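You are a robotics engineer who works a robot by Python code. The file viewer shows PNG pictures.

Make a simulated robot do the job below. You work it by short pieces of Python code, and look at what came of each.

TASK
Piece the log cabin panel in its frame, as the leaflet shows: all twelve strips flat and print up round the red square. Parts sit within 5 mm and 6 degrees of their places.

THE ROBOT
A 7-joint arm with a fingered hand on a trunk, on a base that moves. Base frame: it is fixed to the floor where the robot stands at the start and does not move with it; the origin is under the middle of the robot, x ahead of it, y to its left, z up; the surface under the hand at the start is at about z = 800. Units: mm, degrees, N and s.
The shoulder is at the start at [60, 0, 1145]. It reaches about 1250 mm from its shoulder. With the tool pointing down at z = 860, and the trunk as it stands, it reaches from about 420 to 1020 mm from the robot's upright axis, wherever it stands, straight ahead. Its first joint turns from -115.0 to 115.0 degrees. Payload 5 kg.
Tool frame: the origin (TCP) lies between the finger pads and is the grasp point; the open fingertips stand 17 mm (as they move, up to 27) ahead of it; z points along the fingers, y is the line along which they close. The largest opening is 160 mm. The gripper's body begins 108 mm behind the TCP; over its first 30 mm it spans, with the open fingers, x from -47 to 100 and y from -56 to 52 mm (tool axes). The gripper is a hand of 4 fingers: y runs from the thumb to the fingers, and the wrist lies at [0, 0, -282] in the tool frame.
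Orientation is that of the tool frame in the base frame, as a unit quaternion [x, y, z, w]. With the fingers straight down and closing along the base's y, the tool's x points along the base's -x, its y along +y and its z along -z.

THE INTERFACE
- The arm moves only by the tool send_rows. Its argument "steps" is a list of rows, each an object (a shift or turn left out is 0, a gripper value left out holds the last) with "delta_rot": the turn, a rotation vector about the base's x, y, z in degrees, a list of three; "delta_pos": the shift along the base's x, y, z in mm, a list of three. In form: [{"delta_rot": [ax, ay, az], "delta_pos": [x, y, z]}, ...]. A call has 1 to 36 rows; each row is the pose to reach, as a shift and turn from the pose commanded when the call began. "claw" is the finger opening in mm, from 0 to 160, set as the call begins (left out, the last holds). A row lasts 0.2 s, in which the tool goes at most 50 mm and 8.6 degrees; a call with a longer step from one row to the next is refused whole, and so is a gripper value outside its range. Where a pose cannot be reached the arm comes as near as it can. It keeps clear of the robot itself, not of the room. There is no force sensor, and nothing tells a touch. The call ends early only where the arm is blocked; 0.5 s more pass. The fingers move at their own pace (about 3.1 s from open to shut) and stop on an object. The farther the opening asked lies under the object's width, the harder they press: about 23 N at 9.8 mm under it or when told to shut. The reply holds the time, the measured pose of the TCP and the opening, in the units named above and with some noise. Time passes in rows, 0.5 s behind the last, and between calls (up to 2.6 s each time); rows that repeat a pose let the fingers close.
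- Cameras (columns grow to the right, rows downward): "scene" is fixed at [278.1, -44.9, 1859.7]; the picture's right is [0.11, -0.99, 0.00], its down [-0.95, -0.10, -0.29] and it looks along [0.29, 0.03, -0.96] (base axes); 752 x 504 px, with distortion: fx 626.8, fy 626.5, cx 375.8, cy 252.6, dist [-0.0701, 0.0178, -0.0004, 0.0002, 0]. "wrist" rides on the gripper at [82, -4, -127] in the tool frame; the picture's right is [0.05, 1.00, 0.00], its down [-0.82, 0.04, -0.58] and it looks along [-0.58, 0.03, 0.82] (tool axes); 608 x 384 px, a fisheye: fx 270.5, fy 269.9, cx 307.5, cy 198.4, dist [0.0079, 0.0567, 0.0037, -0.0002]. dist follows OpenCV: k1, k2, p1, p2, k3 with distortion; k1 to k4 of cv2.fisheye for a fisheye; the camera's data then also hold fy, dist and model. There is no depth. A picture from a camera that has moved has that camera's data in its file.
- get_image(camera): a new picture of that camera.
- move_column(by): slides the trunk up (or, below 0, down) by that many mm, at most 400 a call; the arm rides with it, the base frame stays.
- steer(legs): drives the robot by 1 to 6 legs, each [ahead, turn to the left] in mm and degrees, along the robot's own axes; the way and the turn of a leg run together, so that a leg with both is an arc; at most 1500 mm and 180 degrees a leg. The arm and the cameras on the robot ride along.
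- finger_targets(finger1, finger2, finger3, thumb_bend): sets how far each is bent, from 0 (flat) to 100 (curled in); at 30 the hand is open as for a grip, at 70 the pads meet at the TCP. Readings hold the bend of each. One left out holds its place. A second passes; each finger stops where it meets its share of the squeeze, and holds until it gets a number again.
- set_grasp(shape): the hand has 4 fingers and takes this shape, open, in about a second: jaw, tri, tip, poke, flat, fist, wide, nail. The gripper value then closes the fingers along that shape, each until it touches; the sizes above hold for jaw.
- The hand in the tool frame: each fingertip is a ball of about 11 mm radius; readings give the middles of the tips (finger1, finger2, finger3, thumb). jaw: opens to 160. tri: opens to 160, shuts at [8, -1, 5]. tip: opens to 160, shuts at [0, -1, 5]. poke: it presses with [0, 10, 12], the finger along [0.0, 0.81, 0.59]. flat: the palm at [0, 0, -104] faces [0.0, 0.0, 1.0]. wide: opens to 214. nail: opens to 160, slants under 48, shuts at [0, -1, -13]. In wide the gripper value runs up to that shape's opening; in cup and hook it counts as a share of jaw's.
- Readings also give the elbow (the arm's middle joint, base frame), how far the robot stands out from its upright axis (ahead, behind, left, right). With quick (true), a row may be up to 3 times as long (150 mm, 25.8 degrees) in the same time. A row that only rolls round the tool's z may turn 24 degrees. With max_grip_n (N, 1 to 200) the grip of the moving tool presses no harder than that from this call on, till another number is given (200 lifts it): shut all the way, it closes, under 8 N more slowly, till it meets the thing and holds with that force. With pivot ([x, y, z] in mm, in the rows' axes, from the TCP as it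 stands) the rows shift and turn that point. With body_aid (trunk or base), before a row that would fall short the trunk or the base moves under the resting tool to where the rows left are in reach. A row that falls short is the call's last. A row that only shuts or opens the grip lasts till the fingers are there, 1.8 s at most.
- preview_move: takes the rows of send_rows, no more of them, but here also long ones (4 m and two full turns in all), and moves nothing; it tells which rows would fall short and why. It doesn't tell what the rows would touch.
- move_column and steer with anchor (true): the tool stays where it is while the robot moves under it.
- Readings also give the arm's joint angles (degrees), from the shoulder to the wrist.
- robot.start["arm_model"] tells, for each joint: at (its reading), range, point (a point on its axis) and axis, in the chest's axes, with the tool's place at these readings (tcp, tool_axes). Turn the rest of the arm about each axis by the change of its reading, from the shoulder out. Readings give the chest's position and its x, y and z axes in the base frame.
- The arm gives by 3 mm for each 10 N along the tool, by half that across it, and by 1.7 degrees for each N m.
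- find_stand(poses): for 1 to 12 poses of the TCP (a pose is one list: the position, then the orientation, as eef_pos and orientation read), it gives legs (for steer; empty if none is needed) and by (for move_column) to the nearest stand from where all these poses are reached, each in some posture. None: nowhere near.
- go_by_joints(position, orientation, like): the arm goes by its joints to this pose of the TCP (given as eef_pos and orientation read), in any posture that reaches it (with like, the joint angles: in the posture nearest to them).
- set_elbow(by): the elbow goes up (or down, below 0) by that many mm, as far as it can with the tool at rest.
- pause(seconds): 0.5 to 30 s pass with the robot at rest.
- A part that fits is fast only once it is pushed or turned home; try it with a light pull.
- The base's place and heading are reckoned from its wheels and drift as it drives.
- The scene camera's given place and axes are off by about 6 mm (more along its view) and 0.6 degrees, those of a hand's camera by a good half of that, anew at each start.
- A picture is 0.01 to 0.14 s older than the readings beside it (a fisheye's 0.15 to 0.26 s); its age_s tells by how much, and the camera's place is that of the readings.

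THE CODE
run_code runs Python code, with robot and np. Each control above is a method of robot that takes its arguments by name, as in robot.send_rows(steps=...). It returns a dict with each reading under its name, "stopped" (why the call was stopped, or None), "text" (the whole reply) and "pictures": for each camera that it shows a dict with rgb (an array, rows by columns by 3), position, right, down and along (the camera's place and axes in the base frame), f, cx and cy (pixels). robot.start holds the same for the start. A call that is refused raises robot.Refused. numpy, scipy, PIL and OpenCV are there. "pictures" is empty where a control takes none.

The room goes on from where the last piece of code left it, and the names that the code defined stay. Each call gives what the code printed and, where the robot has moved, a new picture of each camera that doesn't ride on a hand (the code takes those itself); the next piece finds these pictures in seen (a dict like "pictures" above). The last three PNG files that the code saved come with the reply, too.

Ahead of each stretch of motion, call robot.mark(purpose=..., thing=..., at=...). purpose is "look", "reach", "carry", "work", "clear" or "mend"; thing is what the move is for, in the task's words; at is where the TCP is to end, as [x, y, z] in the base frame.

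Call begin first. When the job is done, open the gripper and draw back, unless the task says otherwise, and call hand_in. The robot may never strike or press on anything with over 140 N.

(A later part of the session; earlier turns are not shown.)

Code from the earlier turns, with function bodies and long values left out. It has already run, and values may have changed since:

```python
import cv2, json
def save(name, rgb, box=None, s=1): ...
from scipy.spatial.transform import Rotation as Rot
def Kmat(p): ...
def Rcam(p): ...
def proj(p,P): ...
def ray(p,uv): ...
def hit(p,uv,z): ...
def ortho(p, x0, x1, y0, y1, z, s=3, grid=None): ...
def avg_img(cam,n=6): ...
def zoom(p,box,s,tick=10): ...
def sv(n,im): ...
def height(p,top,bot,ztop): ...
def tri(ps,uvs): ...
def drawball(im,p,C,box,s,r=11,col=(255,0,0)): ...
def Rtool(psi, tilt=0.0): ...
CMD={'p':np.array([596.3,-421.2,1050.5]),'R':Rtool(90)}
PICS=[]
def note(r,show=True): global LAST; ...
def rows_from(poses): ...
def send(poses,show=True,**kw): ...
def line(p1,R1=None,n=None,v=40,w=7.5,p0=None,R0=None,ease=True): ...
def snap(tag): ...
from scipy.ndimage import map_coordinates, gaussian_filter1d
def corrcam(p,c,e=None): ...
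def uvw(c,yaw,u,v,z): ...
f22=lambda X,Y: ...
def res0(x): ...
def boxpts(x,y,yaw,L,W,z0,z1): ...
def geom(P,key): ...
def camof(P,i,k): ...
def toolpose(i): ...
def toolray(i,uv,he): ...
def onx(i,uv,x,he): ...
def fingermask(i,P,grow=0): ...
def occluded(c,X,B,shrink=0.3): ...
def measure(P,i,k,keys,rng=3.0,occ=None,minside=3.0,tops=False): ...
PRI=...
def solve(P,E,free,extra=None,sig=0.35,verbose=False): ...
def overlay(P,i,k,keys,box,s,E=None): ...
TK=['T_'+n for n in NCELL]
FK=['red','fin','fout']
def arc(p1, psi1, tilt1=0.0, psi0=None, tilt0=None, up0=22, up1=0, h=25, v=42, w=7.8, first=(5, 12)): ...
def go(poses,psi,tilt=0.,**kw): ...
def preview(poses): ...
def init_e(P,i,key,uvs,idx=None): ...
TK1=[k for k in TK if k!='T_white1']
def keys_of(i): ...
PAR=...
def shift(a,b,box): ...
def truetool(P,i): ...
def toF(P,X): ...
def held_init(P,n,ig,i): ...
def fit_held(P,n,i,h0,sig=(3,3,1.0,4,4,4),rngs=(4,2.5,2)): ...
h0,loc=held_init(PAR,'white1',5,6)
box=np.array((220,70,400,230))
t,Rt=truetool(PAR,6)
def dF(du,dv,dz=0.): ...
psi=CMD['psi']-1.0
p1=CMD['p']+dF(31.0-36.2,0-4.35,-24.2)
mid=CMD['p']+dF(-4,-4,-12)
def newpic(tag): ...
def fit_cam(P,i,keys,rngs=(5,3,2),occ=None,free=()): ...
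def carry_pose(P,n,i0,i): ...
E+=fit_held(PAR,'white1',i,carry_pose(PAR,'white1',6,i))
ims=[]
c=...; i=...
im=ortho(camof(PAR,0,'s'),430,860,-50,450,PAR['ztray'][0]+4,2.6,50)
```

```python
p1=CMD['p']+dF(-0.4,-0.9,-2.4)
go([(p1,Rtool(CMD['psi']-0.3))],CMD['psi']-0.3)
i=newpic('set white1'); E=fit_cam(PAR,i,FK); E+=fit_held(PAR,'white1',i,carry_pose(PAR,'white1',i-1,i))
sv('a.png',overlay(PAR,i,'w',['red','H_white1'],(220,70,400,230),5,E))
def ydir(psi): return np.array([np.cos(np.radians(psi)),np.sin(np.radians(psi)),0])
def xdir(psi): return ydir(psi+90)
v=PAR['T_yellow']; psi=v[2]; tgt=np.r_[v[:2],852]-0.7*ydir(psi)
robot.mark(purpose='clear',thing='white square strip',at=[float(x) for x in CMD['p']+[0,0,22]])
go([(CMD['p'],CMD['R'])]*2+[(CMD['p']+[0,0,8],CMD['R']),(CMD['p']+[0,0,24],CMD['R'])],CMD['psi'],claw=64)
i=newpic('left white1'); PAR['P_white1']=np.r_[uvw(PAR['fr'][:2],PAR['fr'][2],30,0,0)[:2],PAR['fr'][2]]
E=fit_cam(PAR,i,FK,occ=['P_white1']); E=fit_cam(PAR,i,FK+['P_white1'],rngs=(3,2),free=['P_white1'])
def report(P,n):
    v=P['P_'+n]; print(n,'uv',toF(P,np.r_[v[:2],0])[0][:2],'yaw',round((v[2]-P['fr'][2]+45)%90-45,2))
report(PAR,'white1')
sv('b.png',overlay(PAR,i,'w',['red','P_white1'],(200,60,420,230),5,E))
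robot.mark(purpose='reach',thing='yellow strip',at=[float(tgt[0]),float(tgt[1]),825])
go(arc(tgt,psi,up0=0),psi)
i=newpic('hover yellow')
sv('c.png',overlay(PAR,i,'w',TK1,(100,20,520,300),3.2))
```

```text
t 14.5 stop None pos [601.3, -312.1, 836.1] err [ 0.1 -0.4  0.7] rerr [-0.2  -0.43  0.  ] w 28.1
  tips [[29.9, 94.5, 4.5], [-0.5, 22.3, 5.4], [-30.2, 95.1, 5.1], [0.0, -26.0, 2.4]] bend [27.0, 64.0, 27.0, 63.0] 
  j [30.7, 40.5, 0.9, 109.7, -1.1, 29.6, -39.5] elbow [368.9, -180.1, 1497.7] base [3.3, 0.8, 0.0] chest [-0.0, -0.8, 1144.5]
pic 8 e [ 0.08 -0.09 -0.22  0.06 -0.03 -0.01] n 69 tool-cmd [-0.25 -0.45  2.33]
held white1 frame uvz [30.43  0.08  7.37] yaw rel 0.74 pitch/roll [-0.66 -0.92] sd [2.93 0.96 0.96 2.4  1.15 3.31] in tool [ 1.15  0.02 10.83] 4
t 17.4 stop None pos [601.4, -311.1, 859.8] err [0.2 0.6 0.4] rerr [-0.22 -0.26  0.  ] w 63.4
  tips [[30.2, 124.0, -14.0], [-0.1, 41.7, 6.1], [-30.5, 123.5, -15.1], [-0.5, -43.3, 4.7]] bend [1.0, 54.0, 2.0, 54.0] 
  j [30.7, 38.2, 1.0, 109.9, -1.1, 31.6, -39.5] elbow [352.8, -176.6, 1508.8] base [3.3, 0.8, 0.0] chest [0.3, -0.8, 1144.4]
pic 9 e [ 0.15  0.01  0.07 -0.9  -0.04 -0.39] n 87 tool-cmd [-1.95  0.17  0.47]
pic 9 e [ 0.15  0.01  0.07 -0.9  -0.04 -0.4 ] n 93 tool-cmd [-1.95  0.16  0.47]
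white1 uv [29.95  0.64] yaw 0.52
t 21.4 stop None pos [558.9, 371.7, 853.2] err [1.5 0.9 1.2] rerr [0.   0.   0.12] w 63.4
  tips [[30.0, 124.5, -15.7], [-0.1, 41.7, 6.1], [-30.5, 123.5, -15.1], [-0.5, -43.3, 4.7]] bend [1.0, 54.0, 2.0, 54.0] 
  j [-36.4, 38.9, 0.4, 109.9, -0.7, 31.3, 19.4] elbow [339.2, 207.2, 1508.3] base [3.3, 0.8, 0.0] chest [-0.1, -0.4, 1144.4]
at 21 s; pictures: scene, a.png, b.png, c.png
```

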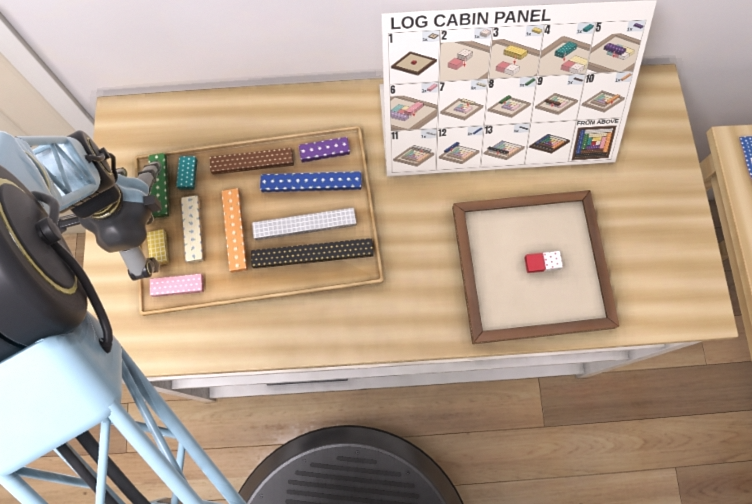

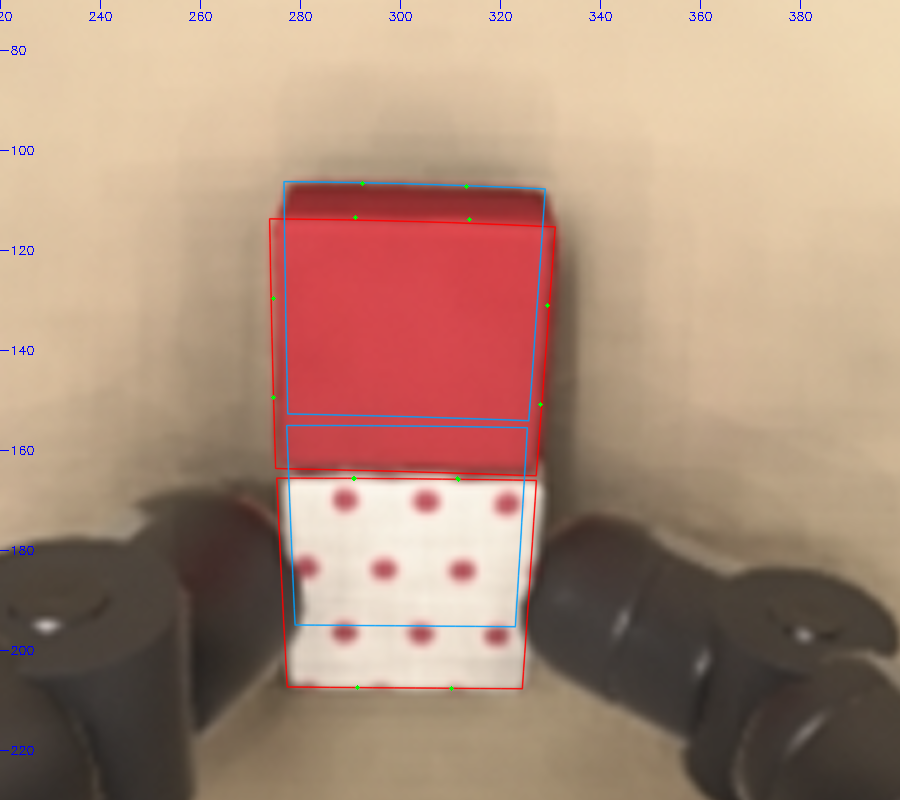

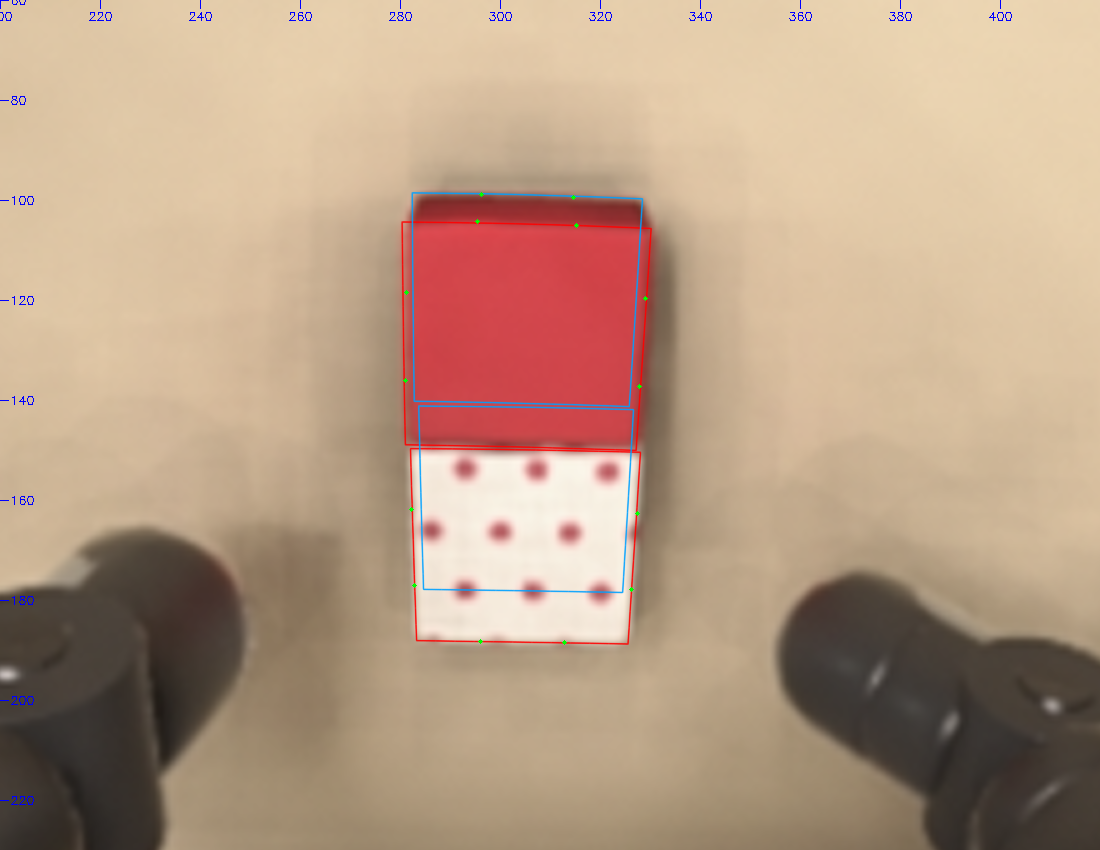

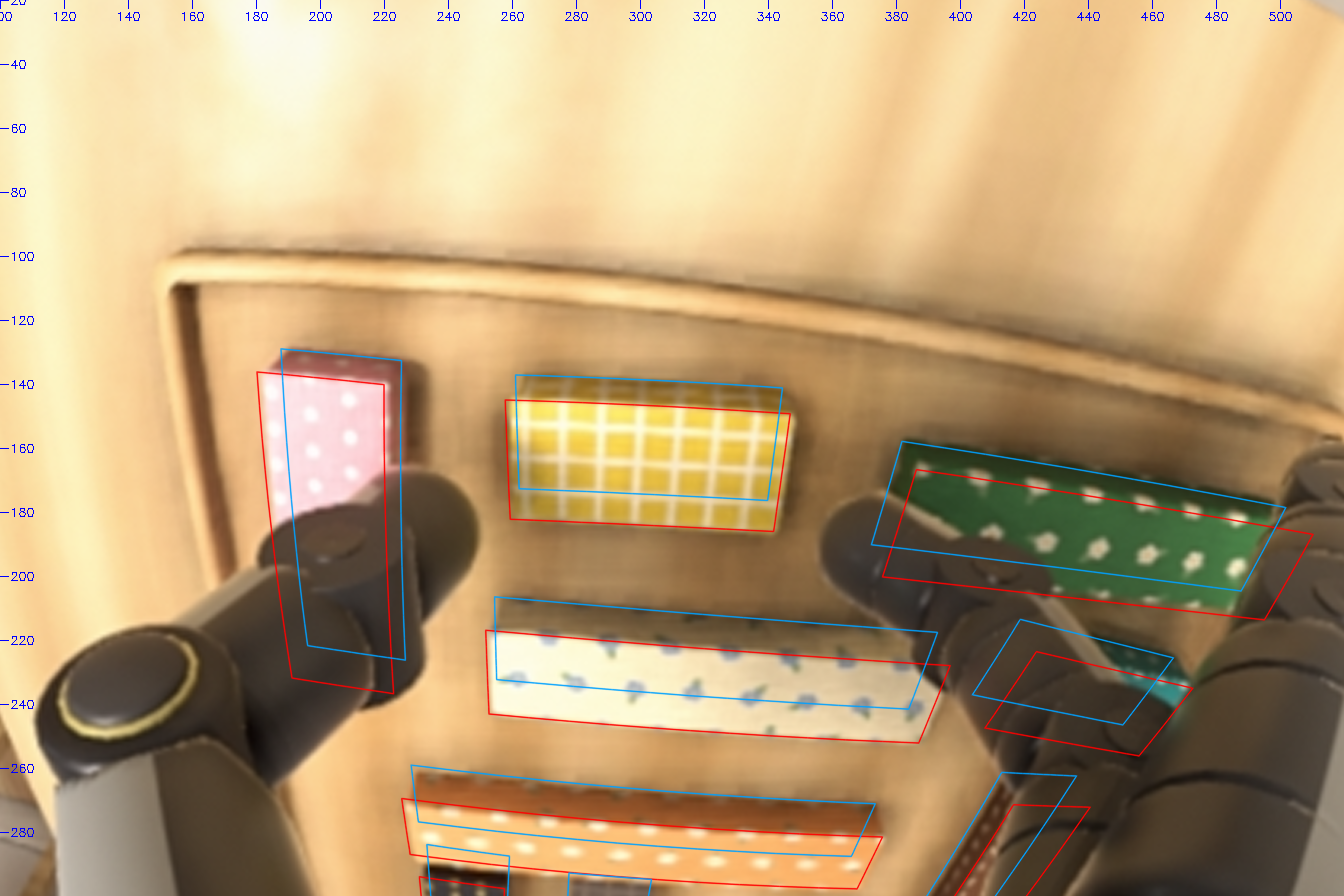

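```python
import inspect
def fingermask(i,P,grow=0):
    if 'mask' in PICS[i]: return PICS[i]['mask']
    c=camof(P,i,'w'); t,Rt=truetool(P,i); m=np.zeros((384,608),np.uint8)
    for k,tp in enumerate(np.array(PICS[i]['r']['fingertips'])):
        s=-1 if k==3 else 1; tp=tp+[0,2,0]; y=s*tp[1]
        if k==3:
            dip=tp+[0,-np.interp(y,[11,35,90],[13,9,-2]),-26]; pip=tp+[0,-np.interp(y,[11,35,90],[36,27,3]),-61]
        else:
            dip=tp+[0,np.interp(y,[11,32,90,125],[19,15,0,-12]),-np.interp(y,[11,32,90,125],[18,22,26,23])]
            pip=tp+[0,np.interp(y,[11,32,90,125],[38,26,-12,-40]),-np.interp(y,[11,32,90,125],[53,58,62,52])]
        base=np.array([tp[0],s*42,-110])
        for a,b,r0,r1 in((tp,dip,13,17),(dip,pip,20,21),(pip,base,21,22)):
            for q in np.linspace(0,1,14):
                C=(a+(b-a)*q)@Rt.T+t; r=r0+(r1-r0)*q+grow
                d=C-c['position']; D=np.linalg.norm(d); d/=D; e1=np.cross(d,[1,.1,.2]); e1/=np.linalg.norm(e1); e2=np.cross(d,e1)
                th=np.linspace(0,2*np.pi,20); uv=proj(c,C+r*(np.outer(np.cos(th),e1)+np.outer(np.sin(th),e2)))
                cv2.fillPoly(m,[np.round(uv).astype(np.int32)],1)
    m[345:]=1
    yy,xx=np.mgrid[:384,:608]; m[np.hypot(xx-307.5,yy-198.4)>322]=1
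    PICS[i]['mask']=m; return m
def measure(P,i,k,keys,rng=3.0,occ=None,minside=3.0,tops=False,seg=12):
    c=camof(P,i,k); img=PICS[i][k]['rgb'].astype(np.float32); H,W_=img.shape[:2]
    mask=fingermask(i,P) if k=='w' else PICS[i].get('smask',np.zeros((H,W_),np.uint8))
    G={key:geom(P,key) for key in set(keys)|set(occ or [])}; out=[]
    for key in keys:
        B=G[key]; cen=B.mean(0)
        for j in range(4):
            a,b=j,(j+1)%4; mid=(B[a]+B[b]+B[a+4]+B[b+4])/4; nrm=mid-cen
            L=np.linalg.norm(B[a]-B[b]); nseg=max(2,int(round((L-4)/(seg if key not in('fin','fout') else 18)))); bounds=np.linspace(2/L,1-2/L,nseg+1)
            facing=(c['position']-mid)@nrm>0
            if key=='fin': facing=not facing
            for s0,s1 in zip(bounds[:-1],bounds[1:]):
                sm=(s0+s1)/2; q4=proj(c,[B[a]+s0*(B[b]-B[a]),B[a]+s1*(B[b]-B[a]),B[a]+sm*(B[b]-B[a]),B[a+4]+sm*(B[b+4]-B[a+4])])
                tt=(q4[1]-q4[0])/np.linalg.norm(q4[1]-q4[0]); sw=abs((q4[2]-q4[3])@np.array([-tt[1],tt[0]]))
                if not facing: eds=[(a,b,1.)]
                elif key=='fout': eds=[]
                elif sw>=minside: eds=[(a,b,.7)]+([] if tops else [(a+4,b+4,.5)])
                elif sw<0.6: eds=[(a,b,.6)]
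                else: eds=[]
                for (m,n,wt) in eds:
                    s=np.linspace(s0,s1,16); X=B[m]+np.outer(s,B[n]-B[m]); uv=proj(c,X)
                    if ((X-c['position'])@c['along']).min()<5: continue
                    if uv.min()<rng+3 or uv[:,0].max()>W_-rng-4 or uv[:,1].max()>H-rng-4: continue
                    good=mask[np.round(uv[:,1]).astype(int),np.round(uv[:,0]).astype(int)]==0
                    for o in G:
                        if o!=key and o not in('fin','fout') and good.any(): good&=~occluded(c['position'],X,G[o],-1.2)
                    if key[0]=='P' and m>=4 and np.abs(toF(P,X)[:,:2]).max()>100: continue
                    if good.sum()<6: continue
                    s=s[good]; uv=uv[good]
                    t_=uv[-1]-uv[0]; t_/=np.linalg.norm(t_); n_=np.array([-t_[1],t_[0]])
                    r=min(rng,max(1.5,sw*0.5)) if facing and sw>=minside else rng
                    off=np.arange(-r-1.5,r+1.51,0.25); pts=uv[:,None,:]+off[None,:,None]*n_
                    prof=np.stack([map_coordinates(img[...,ch],[pts[...,1],pts[...,0]],order=1) for ch in range(3)],-1)
                    prof=np.median(prof,0) if key not in('fin','fout','red') else prof.mean(0)
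                    g=np.linalg.norm(gaussian_filter1d(prof,2.0,axis=0,order=1,mode='nearest'),axis=1)*4
                    ok=np.abs(off)<=r; ii=[q for q in range(1,len(off)-1) if ok[q] and g[q]>=g[q-1] and g[q]>g[q+1]]
                    if not ii: continue
                    q=max(ii,key=lambda q:g[q])
                    if g[q]<8: continue
                    dq=0.5*(g[q-1]-g[q+1])/(g[q-1]-2*g[q]+g[q+1]); o_=off[q]+dq*0.25
                    s_=s.mean(); u0=proj(c,B[m]+s_*(B[n]-B[m]))[0]
                    out.append((i,k,key,m,n,s_,u0+o_*n_,n_,wt*min(1,np.sqrt(len(s)/12))))
    return out
i=10
E=fit_cam(PAR,i,TK1,rngs=(3,2))
old={k:PAR[k].copy() for k in TK1}
fr=['T_yellow','T_pink','T_cream','T_green']
for k in fr: PRI[k]=(PAR[k].copy(),np.array([.7,.7,1.]))
E=fit_cam(PAR,i,TK1,rngs=(2,2),free=fr)
for k in fr: print(k,old[k],PAR[k])
def tpoint(P,i,uv,x=0.):
    c=camof(P,i,'w'); t,R=truetool(P,i); o=(c['position']-t)@R; d=ray(c,[uv])[0]@R; return o+d*(x-o[0])/d[0]
def zpoint(P,i,uv,z):
    c=camof(P,i,'w'); t,R=truetool(P,i); o=(c['position']-t)@R; d=ray(c,[uv])[0]@R; return o+d*(z-o[2])/d[2]
print(zpoint(PAR,i,(250,187),5),zpoint(PAR,i,(356.3,192),5))
def intool(P,i,key):
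    t,R=truetool(P,i); return (geom(P,key)[:4]-t)@R
for k in ('T_yellow','T_pink','T_green'): print(k,intool(PAR,i,k)[:,:2].ravel())
sv('c.png',overlay(PAR,i,'w',TK1,(160,110,460,270),4.5,E))
```

```text
pic 10 e [-0.14  0.15 -0.01 -1.23 -1.07 -0.11] n 186 tool-cmd [-0.01 -0.22  1.66]
pic 10 e [-0.04  0.18  0.08 -0.95  0.02 -0.52] n 188 tool-cmd [0.21 0.61 1.4 ]
T_yellow [558.05 370.99  17.86] [558.31 371.65  17.24]
T_pink [494.63 323.92 102.06] [495.1  325.11 101.63]
T_cream [598.41 315.97  15.17] [598.61 316.79  14.89]
T_green [675.16 392.58  13.75] [674.52 394.28  13.77]
[ -0.58 -30.66   5.  ] [-0.77 33.75  5.  ]
T_yellow [ 14.42  30.52  15.09 -28.82 -14.18 -29.15 -14.85  30.19]
T_pink [ 21.27 -83.44 -67.61 -93.18 -70.8  -64.09  18.08 -54.35]
T_green [ -3.73 178.87   4.85  59.69 -24.34  57.59 -32.92 176.77]
at 21 s; pictures: c.png
```

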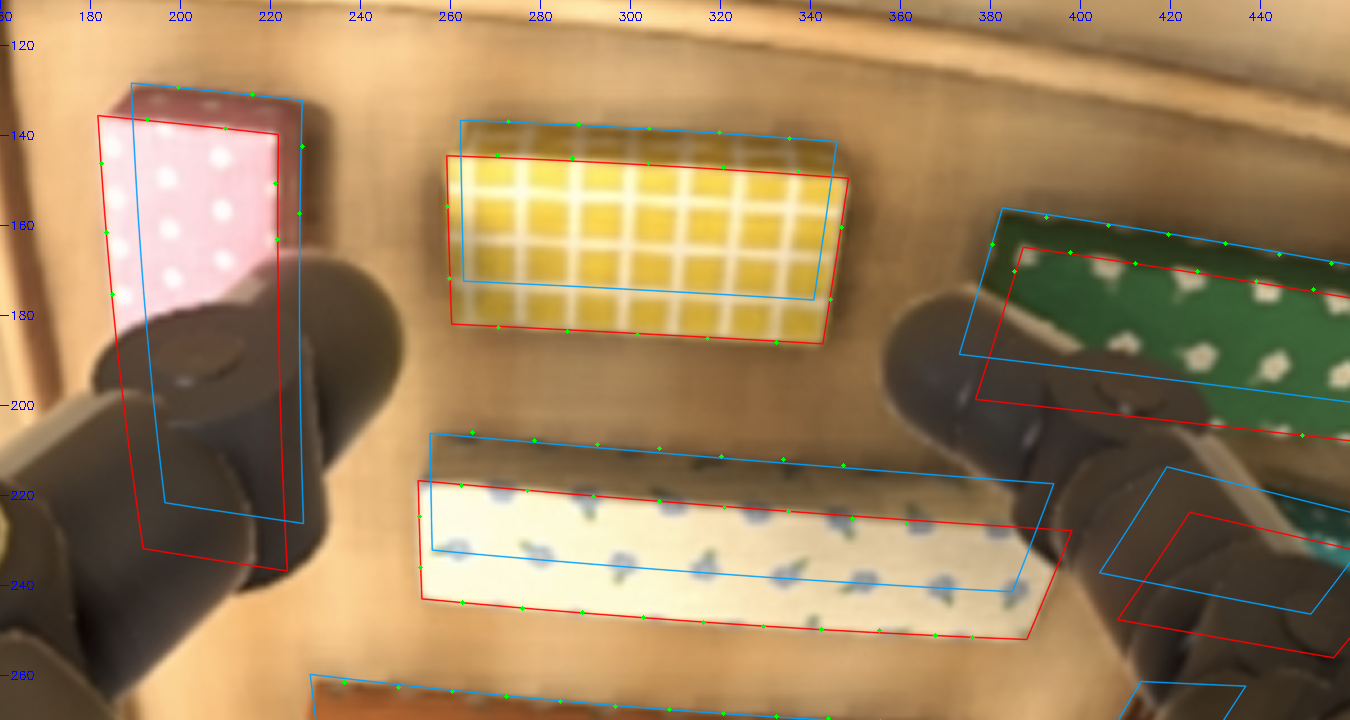

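```python
psi=CMD['psi']-0.6; p1=CMD['p']-0.8*ydir(psi); p1[2]=823.3
R1=Rtool(psi)
go([(np.r_[p1[:2],846],R1),(np.r_[p1[:2],836],R1),(np.r_[p1[:2],828],R1),(p1,R1)],psi)
i=newpic('down yellow'); E=fit_cam(PAR,i,TK1,rngs=(4,2,2))
print(truetool(PAR,i)[0])
for k in ('T_yellow',): print(k,intool(PAR,i,k).ravel())
sv('c.png',overlay(PAR,i,'w',TK1,(160,110,460,270),4.5,E))
```

```text
t 22.5 stop None pos [556.9, 371.5, 823.7] err [0.3 1.  0.4] rerr [-0.16 -0.02  0.15] w 63.4
  tips [[30.0, 124.5, -15.7], [-0.1, 41.7, 6.1], [-30.5, 123.5, -15.1], [-0.5, -43.3, 4.7]] bend [1.0, 54.0, 2.0, 54.0] 
  j [-36.5, 41.5, 0.3, 110.1, -0.6, 28.5, 19.8] elbow [351.7, 215.2, 1492.2] base [3.3, 0.8, 0.0] chest [-0.0, -0.3, 1144.4]
pic 11 e [ 0.05  0.25  0.22 -0.35  0.93  0.22] n 127 tool-cmd [-0.7   1.9   1.14]
[555.92 372.43 824.44]
T_yellow [ 13.14  31.74   4.19  13.23 -27.61   4.18 -16.04 -27.65   4.25 -16.13  31.69   4.27]
at 23 s; pictures: scene, c.png
```

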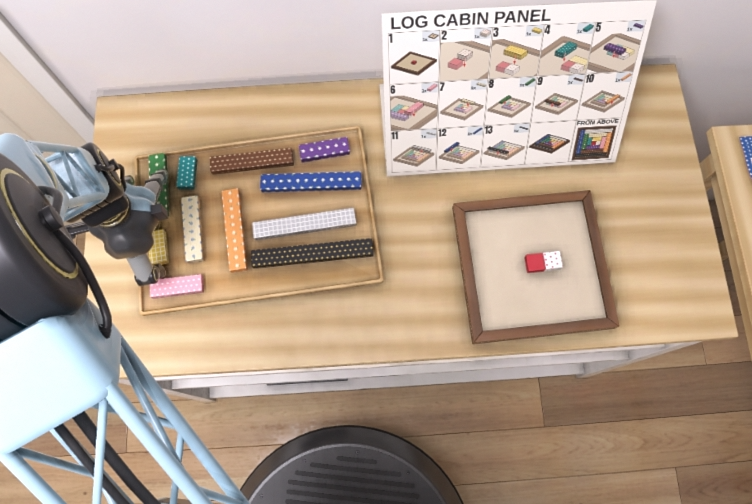

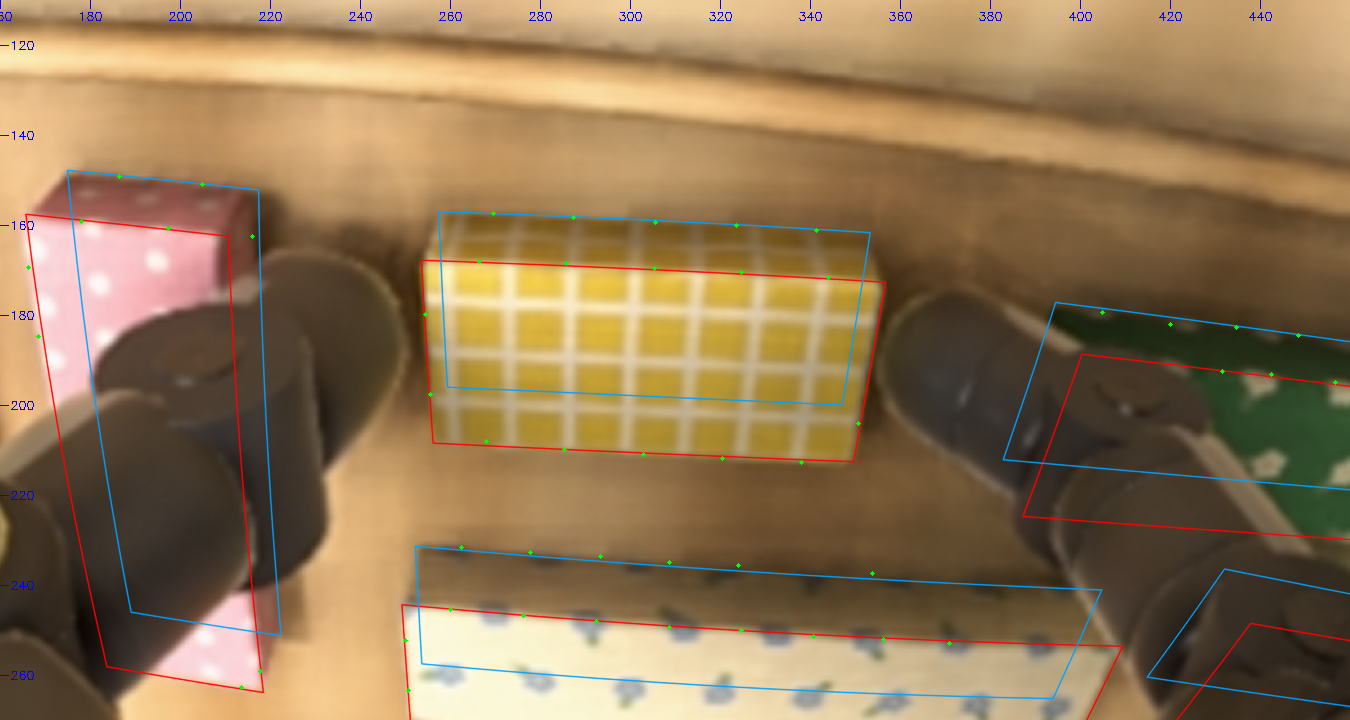

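```python
go([(CMD['p'],CMD['R'])],CMD['psi'],claw=50)
ig=newpic('grip yellow'); fit_cam(PAR,ig,[k for k in TK1 if k!='T_yellow'],occ=['T_yellow'],rngs=(4,2))
Ey=measure(PAR,ig,'w',['T_yellow'],3); PRI.pop('T_yellow'); Q,_=solve(PAR,Ey,['T_yellow']); PAR['T_yellow']=Q['T_yellow']; print(intool(PAR,ig,'T_yellow').ravel())
FY=PAR['fr'][2]
def FP(u,v,z): return uvw(PAR['fr'][:2],PAR['fr'][2],u,v,z)
tgt=FP(16.5,32,860); psi=FY+90
robot.mark(purpose='carry',thing='yellow strip',at=[float(tgt[0]),float(tgt[1]),836])
go(arc(tgt,psi),psi)
PK=['P_white1']
i=newpic('hover place yellow'); h0,loc=held_init(PAR,'yellow',ig,i); PAR['H_yellow']=h0
E=fit_cam(PAR,i,FK+PK,occ=['H_yellow'])
h0,loc=held_init(PAR,'yellow',ig,i); print(loc); E+=fit_held(PAR,'yellow',i,h0)
sv('a.png',overlay(PAR,i,'w',FK+PK+['H_yellow'],(130,30,480,270),4,E))
```

```text
t 23.8 stop None pos [557.9, 372.1, 823.3] err [1.3 1.6 0. ] rerr [-0.04 -0.25  0.15] w 54.6
  tips [[30.3, 111.5, -4.2], [0.1, 36.9, 5.3], [-30.2, 112.9, -5.1], [0.1, -39.4, 3.2]] bend [13.0, 57.0, 12.0, 56.0] 
  j [-36.6, 41.4, 0.2, 110.1, -0.6, 28.3, 19.9] elbow [352.3, 215.1, 1487.8] base [3.3, 0.8, 0.0] chest [-0.0, -0.4, 1144.5]
pic 12 e [-0.19 -0.06  0.08 -0.92  1.19 -0.85] n 101 tool-cmd [-1.08  2.94 -0.16]
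[ 12.22  33.18   3.06  12.35 -26.16   2.89 -16.92 -26.23   2.78 -17.06  33.11   2.95]
t 28.8 stop None pos [630.1, -290.4, 858.1] err [ 0.9  0.4 -1.9] rerr [-0.13  0.1  -0.24] w 54.4
  tips [[29.9, 93.4, 5.6], [0.1, 36.9, 5.3], [-29.7, 94.6, 5.5], [0.1, -39.4, 3.2]] bend [27.0, 57.0, 26.0, 56.0] 
  j [44.3, 41.8, 22.7, 107.3, -26.3, 36.1, -106.9] elbow [329.6, -241.3, 1491.5] base [3.3, 0.8, 0.0] chest [-0.2, -0.8, 1144.8]
pic 13 e [-0.12 -0.08 -0.02  1.34  0.14 -2.09] n 72 tool-cmd [ 0.54  0.4  -0.92]
[-2.38  3.46  9.86]
held yellow frame uvz [12.86 35.35 28.82] yaw rel -0.04 pitch/roll [-0.63 -0.39] sd [0.55 0.34 0.75 1.45 2.18 0.71] in tool [-2.74  3.38 10.73] 16
at 29 s; pictures: scene, a.png
```

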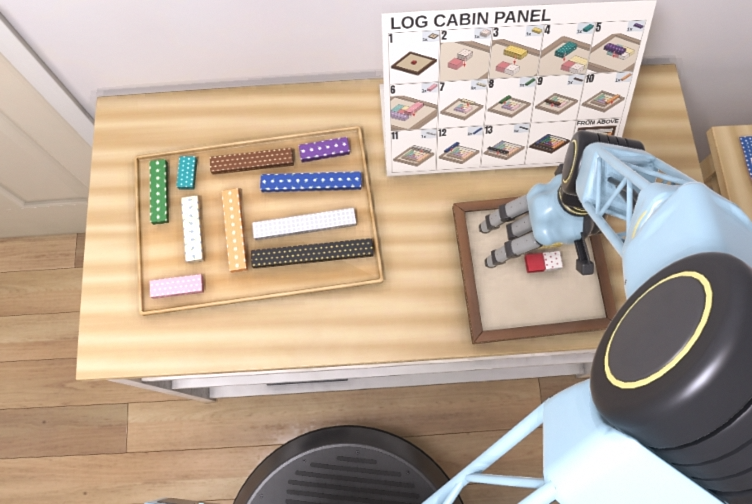

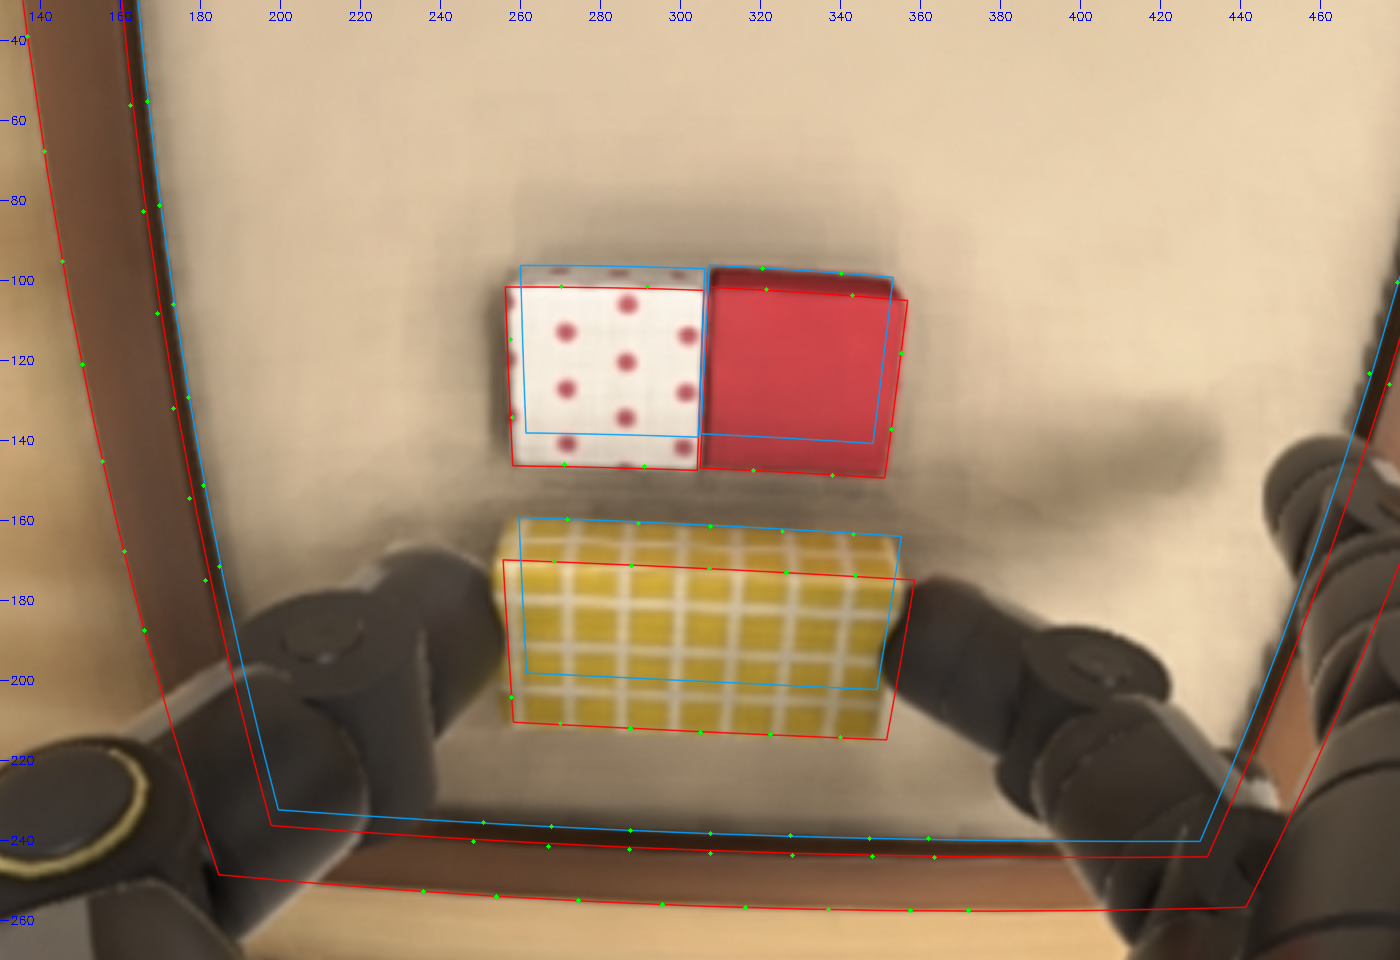

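```python
PAR['H_yellow'][:3]+=dF(1.5,0,0)
def slide(d,psi=None,tilt=None,ks=(0.25,0.6,0.88,1.0),lat=(0.3,0.75,0.95,1.0),**kw):
    psi0,t0=CMD['psi'],CMD['tilt']; psi=psi0 if psi is None else psi; tilt=t0 if tilt is None else tilt; p0=CMD['p'].copy(); d=np.array(d,float)
    return go([(p0+d*[l,l,k],Rtool(psi0+(psi-psi0)*l,t0+(tilt-t0)*l)) for k,l in zip(ks,lat)],psi,tilt,**kw)
slide(dF(0.6,31.2-35.35,-21.5))
i=newpic('low yellow'); PAR['H_yellow']=carry_pose(PAR,'yellow',i-1,i); h=PAR['H_yellow'].copy()
e0=PAR['e%d'%i].copy(); t0,R0=truetool(PAR,i)
E=fit_cam(PAR,i,FK+PK,occ=['H_yellow'])
t1,R1=truetool(PAR,i); h[:3]=t1+R1@R0.T@(h[:3]-t0)
E+=fit_held(PAR,'yellow',i,h,sig=(1,1,.7,3,3,3),rngs=(1.5,1.5))
sv('a.png',overlay(PAR,i,'w',['red']+PK+['H_yellow'],(220,90,400,230),7,E))
```

```text
t 29.9 stop None pos [624.2, -291.5, 838.9] err [-1.   0.8  0.4] rerr [-0.14  0.22  0.1 ] w 54.4
  tips [[29.9, 93.4, 5.6], [0.1, 36.9, 5.3], [-29.7, 94.6, 5.5], [0.1, -39.4, 3.2]] bend [27.0, 57.0, 26.0, 56.0] 
  j [43.9, 43.3, 21.7, 107.8, -27.4, 34.0, -106.5] elbow [340.6, -247.9, 1481.8] base [3.3, 0.8, 0.0] chest [-0.0, -0.7, 1144.8]
pic 14 e [-0.09 -0.06  0.36  0.53 -1.26  0.77] n 72 tool-cmd [ 0.4  -0.46  0.74]
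held yellow frame uvz [16.27 31.1   9.36] yaw rel -0.68 pitch/roll [ 2.04 -0.95] sd [0.41 0.33 0.55 1.42 1.97 0.73] in tool [-2.97  1.4  10.35] 14
at 30 s; pictures: scene, a.png
```

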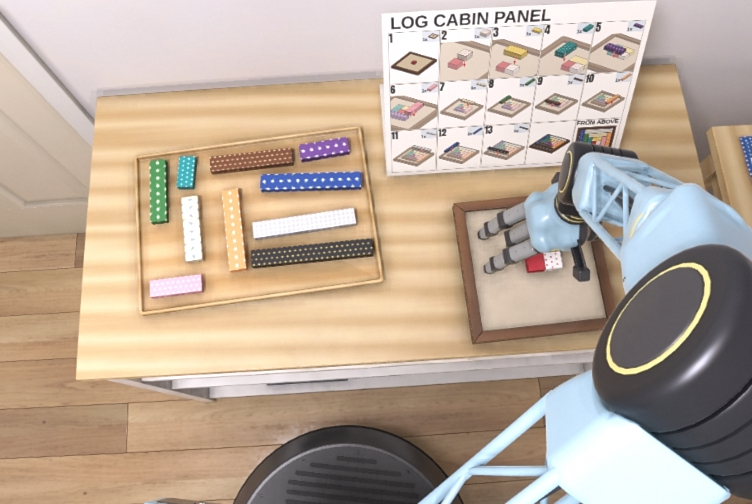

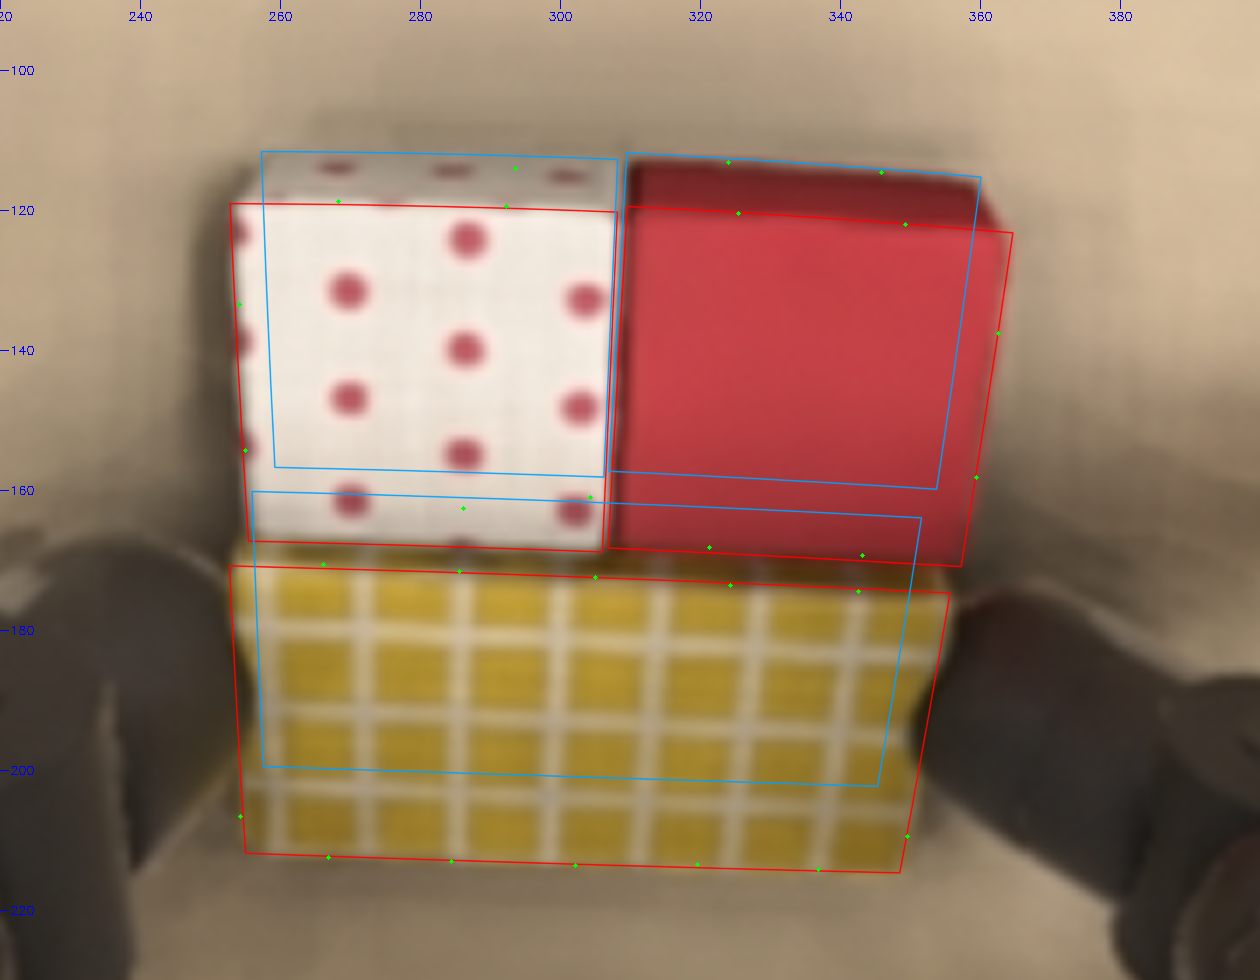

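```python
def fit_held(P,n,i,h0,sig=(3,3,1.0,4,4,4),rngs=(4,2.5,2),occ=None):
    key='H_'+n; P[key]=h0.copy(); PRI[key]=(h0.copy(),np.array(sig,float))
    for rng in rngs:
        E=measure(P,i,'w',[key],rng,occ=['red']+PK); Q,SD=solve(P,E,[key]); P[key]=Q[key]
    t,R=truetool(P,i)
    print('held',n,'frame uvz',toF(P,P[key][:3])[0],'yaw rel',round((P[key][3]-P['fr'][2]+45)%90-45,2),'pitch/roll',P[key][4:],'sd',SD[key],'in tool',R.T@(P[key][:3]-t),len(E))
    return E
CELL={'white1':(1,0,0),'yellow':(.5,1,90),'teal':(-1,.5,0),'purple':(0,-1,90),'pink':(2,0,0),'cream':(.5,2,90),'green':(-2,.5,0),'brown':(0,-2,90),'orange':(3,0,0),'white6':(.5,3,90),'blue':(-3,.5,0),'black':(0,-3,90)}
def nominal(n):
    u,v,a=CELL[n]; return np.r_[FP(30*u,30*v,0)[:2],PAR['fr'][2]+a]
go([(CMD['p']+dF(-1.2,-0.8,-2.6),Rtool(CMD['psi']+0.3))],CMD['psi']+0.3)
robot.mark(purpose='clear',thing='yellow strip',at=[float(x) for x in CMD['p']+[0,0,34]])
go([(CMD['p'],CMD['R']),(CMD['p']+[0,0,10],CMD['R']),(CMD['p']+[0,0,34],CMD['R'])],CMD['psi'],claw=68)
i=newpic('left yellow'); PAR['P_yellow']=nominal('yellow'); PK.append('P_yellow')
E=fit_cam(PAR,i,FK,occ=PK); E=fit_cam(PAR,i,FK+PK,rngs=(2,1.5),free=PK)
for k in PK: report(PAR,k[2:])
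sv('a.png',overlay(PAR,i,'w',['red']+PK,(220,60,400,200),6,E))
TK1.remove('T_yellow')
# the moved green strip, from the scene picture
PAR['T_green'][:2]+=[-10,-2.5]; PRI.pop('T_green',None); PRI.pop('T_pink',None); PRI.pop('T_cream',None)
for rng in (3,2,1.5):
    Es=measure(PAR,i,'s',['T_green','T_pink'],rng); Q,_=solve(PAR,Es,['T_green','T_pink']); PAR.update(Q)
print(PAR['T_green'],PAR['T_pink'])
sv('b.png',overlay(PAR,i,'s',TK1,(130,130,300,310),5,Es))
```

```text
t 30.4 stop None pos [625.0, -290.9, 838.2] err [0.8 0.4 2.3] rerr [-0.14  0.22 -0.2 ] w 54.4
  tips [[29.9, 93.4, 5.6], [0.1, 36.9, 5.3], [-29.7, 94.6, 5.5], [0.1, -39.4, 3.2]] bend [27.0, 57.0, 26.0, 56.0] 
  j [43.8, 43.4, 21.5, 108.0, -27.5, 33.7, -106.4] elbow [338.4, -241.2, 1481.4] base [3.3, 0.8, 0.0] chest [-0.0, -0.7, 1144.8]
t 32.3 stop None pos [624.2, -290.9, 871.9] err [0.  0.4 2. ] rerr [-0.24  0.09 -0.2 ] w 68.5
  tips [[29.4, 123.8, -13.6], [-0.1, 45.2, 6.0], [-30.2, 124.0, -15.5], [0.5, -47.1, 4.1]] bend [2.0, 53.0, 2.0, 53.0] 
  j [45.1, 40.4, 23.3, 108.2, -26.0, 36.6, -107.5] elbow [321.6, -237.9, 1499.4] base [3.3, 0.8, 0.0] chest [0.2, -0.9, 1144.7]
pic 15 e [-0.15  0.19  0.04  0.49  0.12 -0.41] n 78 tool-cmd [0.02 0.06 0.66]
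pic 15 e [-0.15  0.18  0.04  0.5   0.12 -0.41] n 91 tool-cmd [0.02 0.06 0.65]
white1 uv [29.68 -0.11] yaw -0.09
yellow uv [14.9  29.88] yaw 0.48
[663.13 389.84  12.48] [492.8  323.6  103.56]
at 32 s; pictures: scene, a.png, b.png
```

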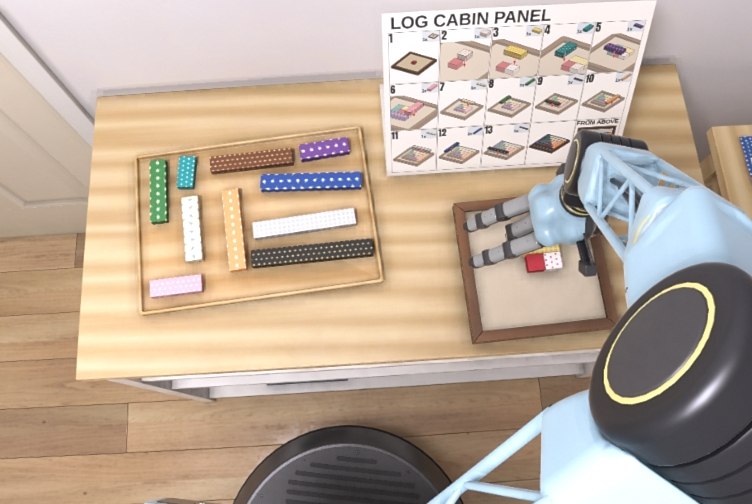

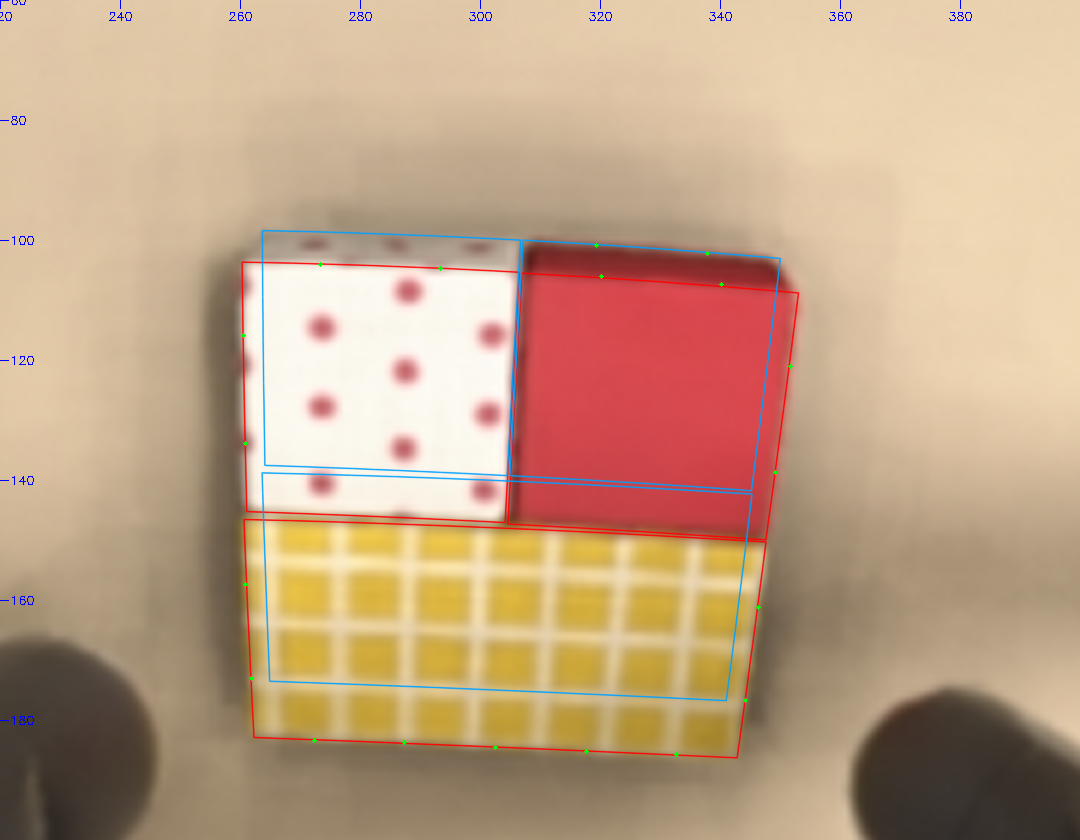

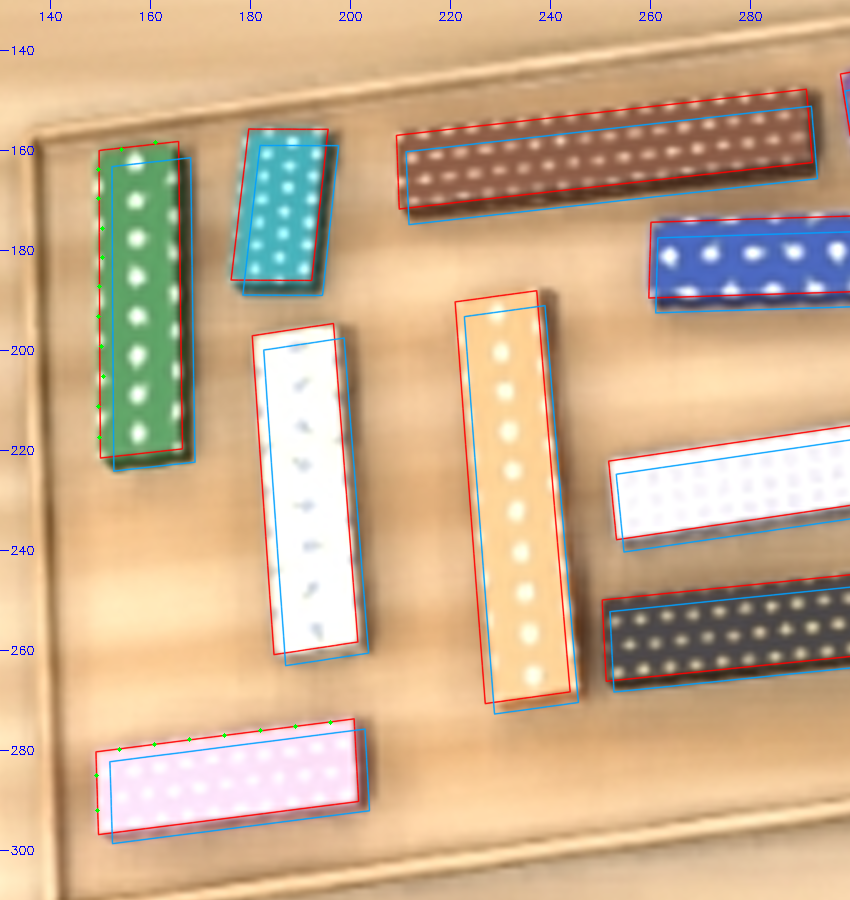

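```python
v=PAR['T_teal']; psi=v[2]-90; tgt=np.r_[v[:2],850]+ydir(v[2])*22-1.5*ydir(psi)
robot.mark(purpose='reach',thing='teal strip',at=[float(tgt[0]-10),float(tgt[1]),824])
note(robot.set_grasp(shape='jaw'))
ps=arc(tgt,psi,up0=0,h=20,w=8.2); preview(ps)
go(ps,psi,claw=33)
i=newpic('hover teal')
sv('c.png',overlay(PAR,i,'w',TK1,(100,20,520,300),3.2))
```

```text
t 33.2 stop None pos [624.2, -290.7, 871.6] err [0.  0.6 1.7] rerr [-0.14  0.22 -0.2 ] w 159.8
  tips [[29.7, 91.9, 6.0], [-0.3, 88.9, 6.9], [-29.5, 90.8, 6.3], [0.3, -89.8, 6.6]] bend [29.0, 31.0, 29.0, 31.0] 
  j [45.1, 40.5, 23.3, 108.1, -26.0, 36.7, -107.6] elbow [322.6, -240.1, 1502.1] base [3.3, 0.8, 0.0] chest [-0.0, -0.7, 1144.8]
25 would fall short: row 24, 25 (row 24: joint 7 at its end (1 is at the shoulder); short by 2.0 mm and 32.0 degrees; another posture of the arm reaches the last pose; with body_aid the robot looks for a place from which the rows are in reach)
fingertips at the last pose, as now bent (base frame): [[764.0, 262.0, 845.0], [734.0, 262.0, 844.0], [704.0, 257.0, 845.0], [717.0, 440.0, 845.0]]
t 38.6 stop None pos [726.3, 349.1, 850.7] err [ 0.7 -0.8  0.7] rerr [ 0.1   0.23 -0.06] w 33.2
  tips [[30.9, 27.2, 5.9], [-0.6, 27.7, 6.3], [-29.8, 26.5, 5.6], [-0.8, -28.5, 3.9]] bend [62.0, 62.0, 62.0, 62.0] 
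  j [-42.5, 51.5, -22.5, 87.6, 25.0, 46.0, 94.7] elbow [378.9, 267.6, 1423.7] base [3.3, 0.8, 0.0] chest [-0.0, -0.3, 1144.8]
at 39 s; pictures: scene, c.png
```

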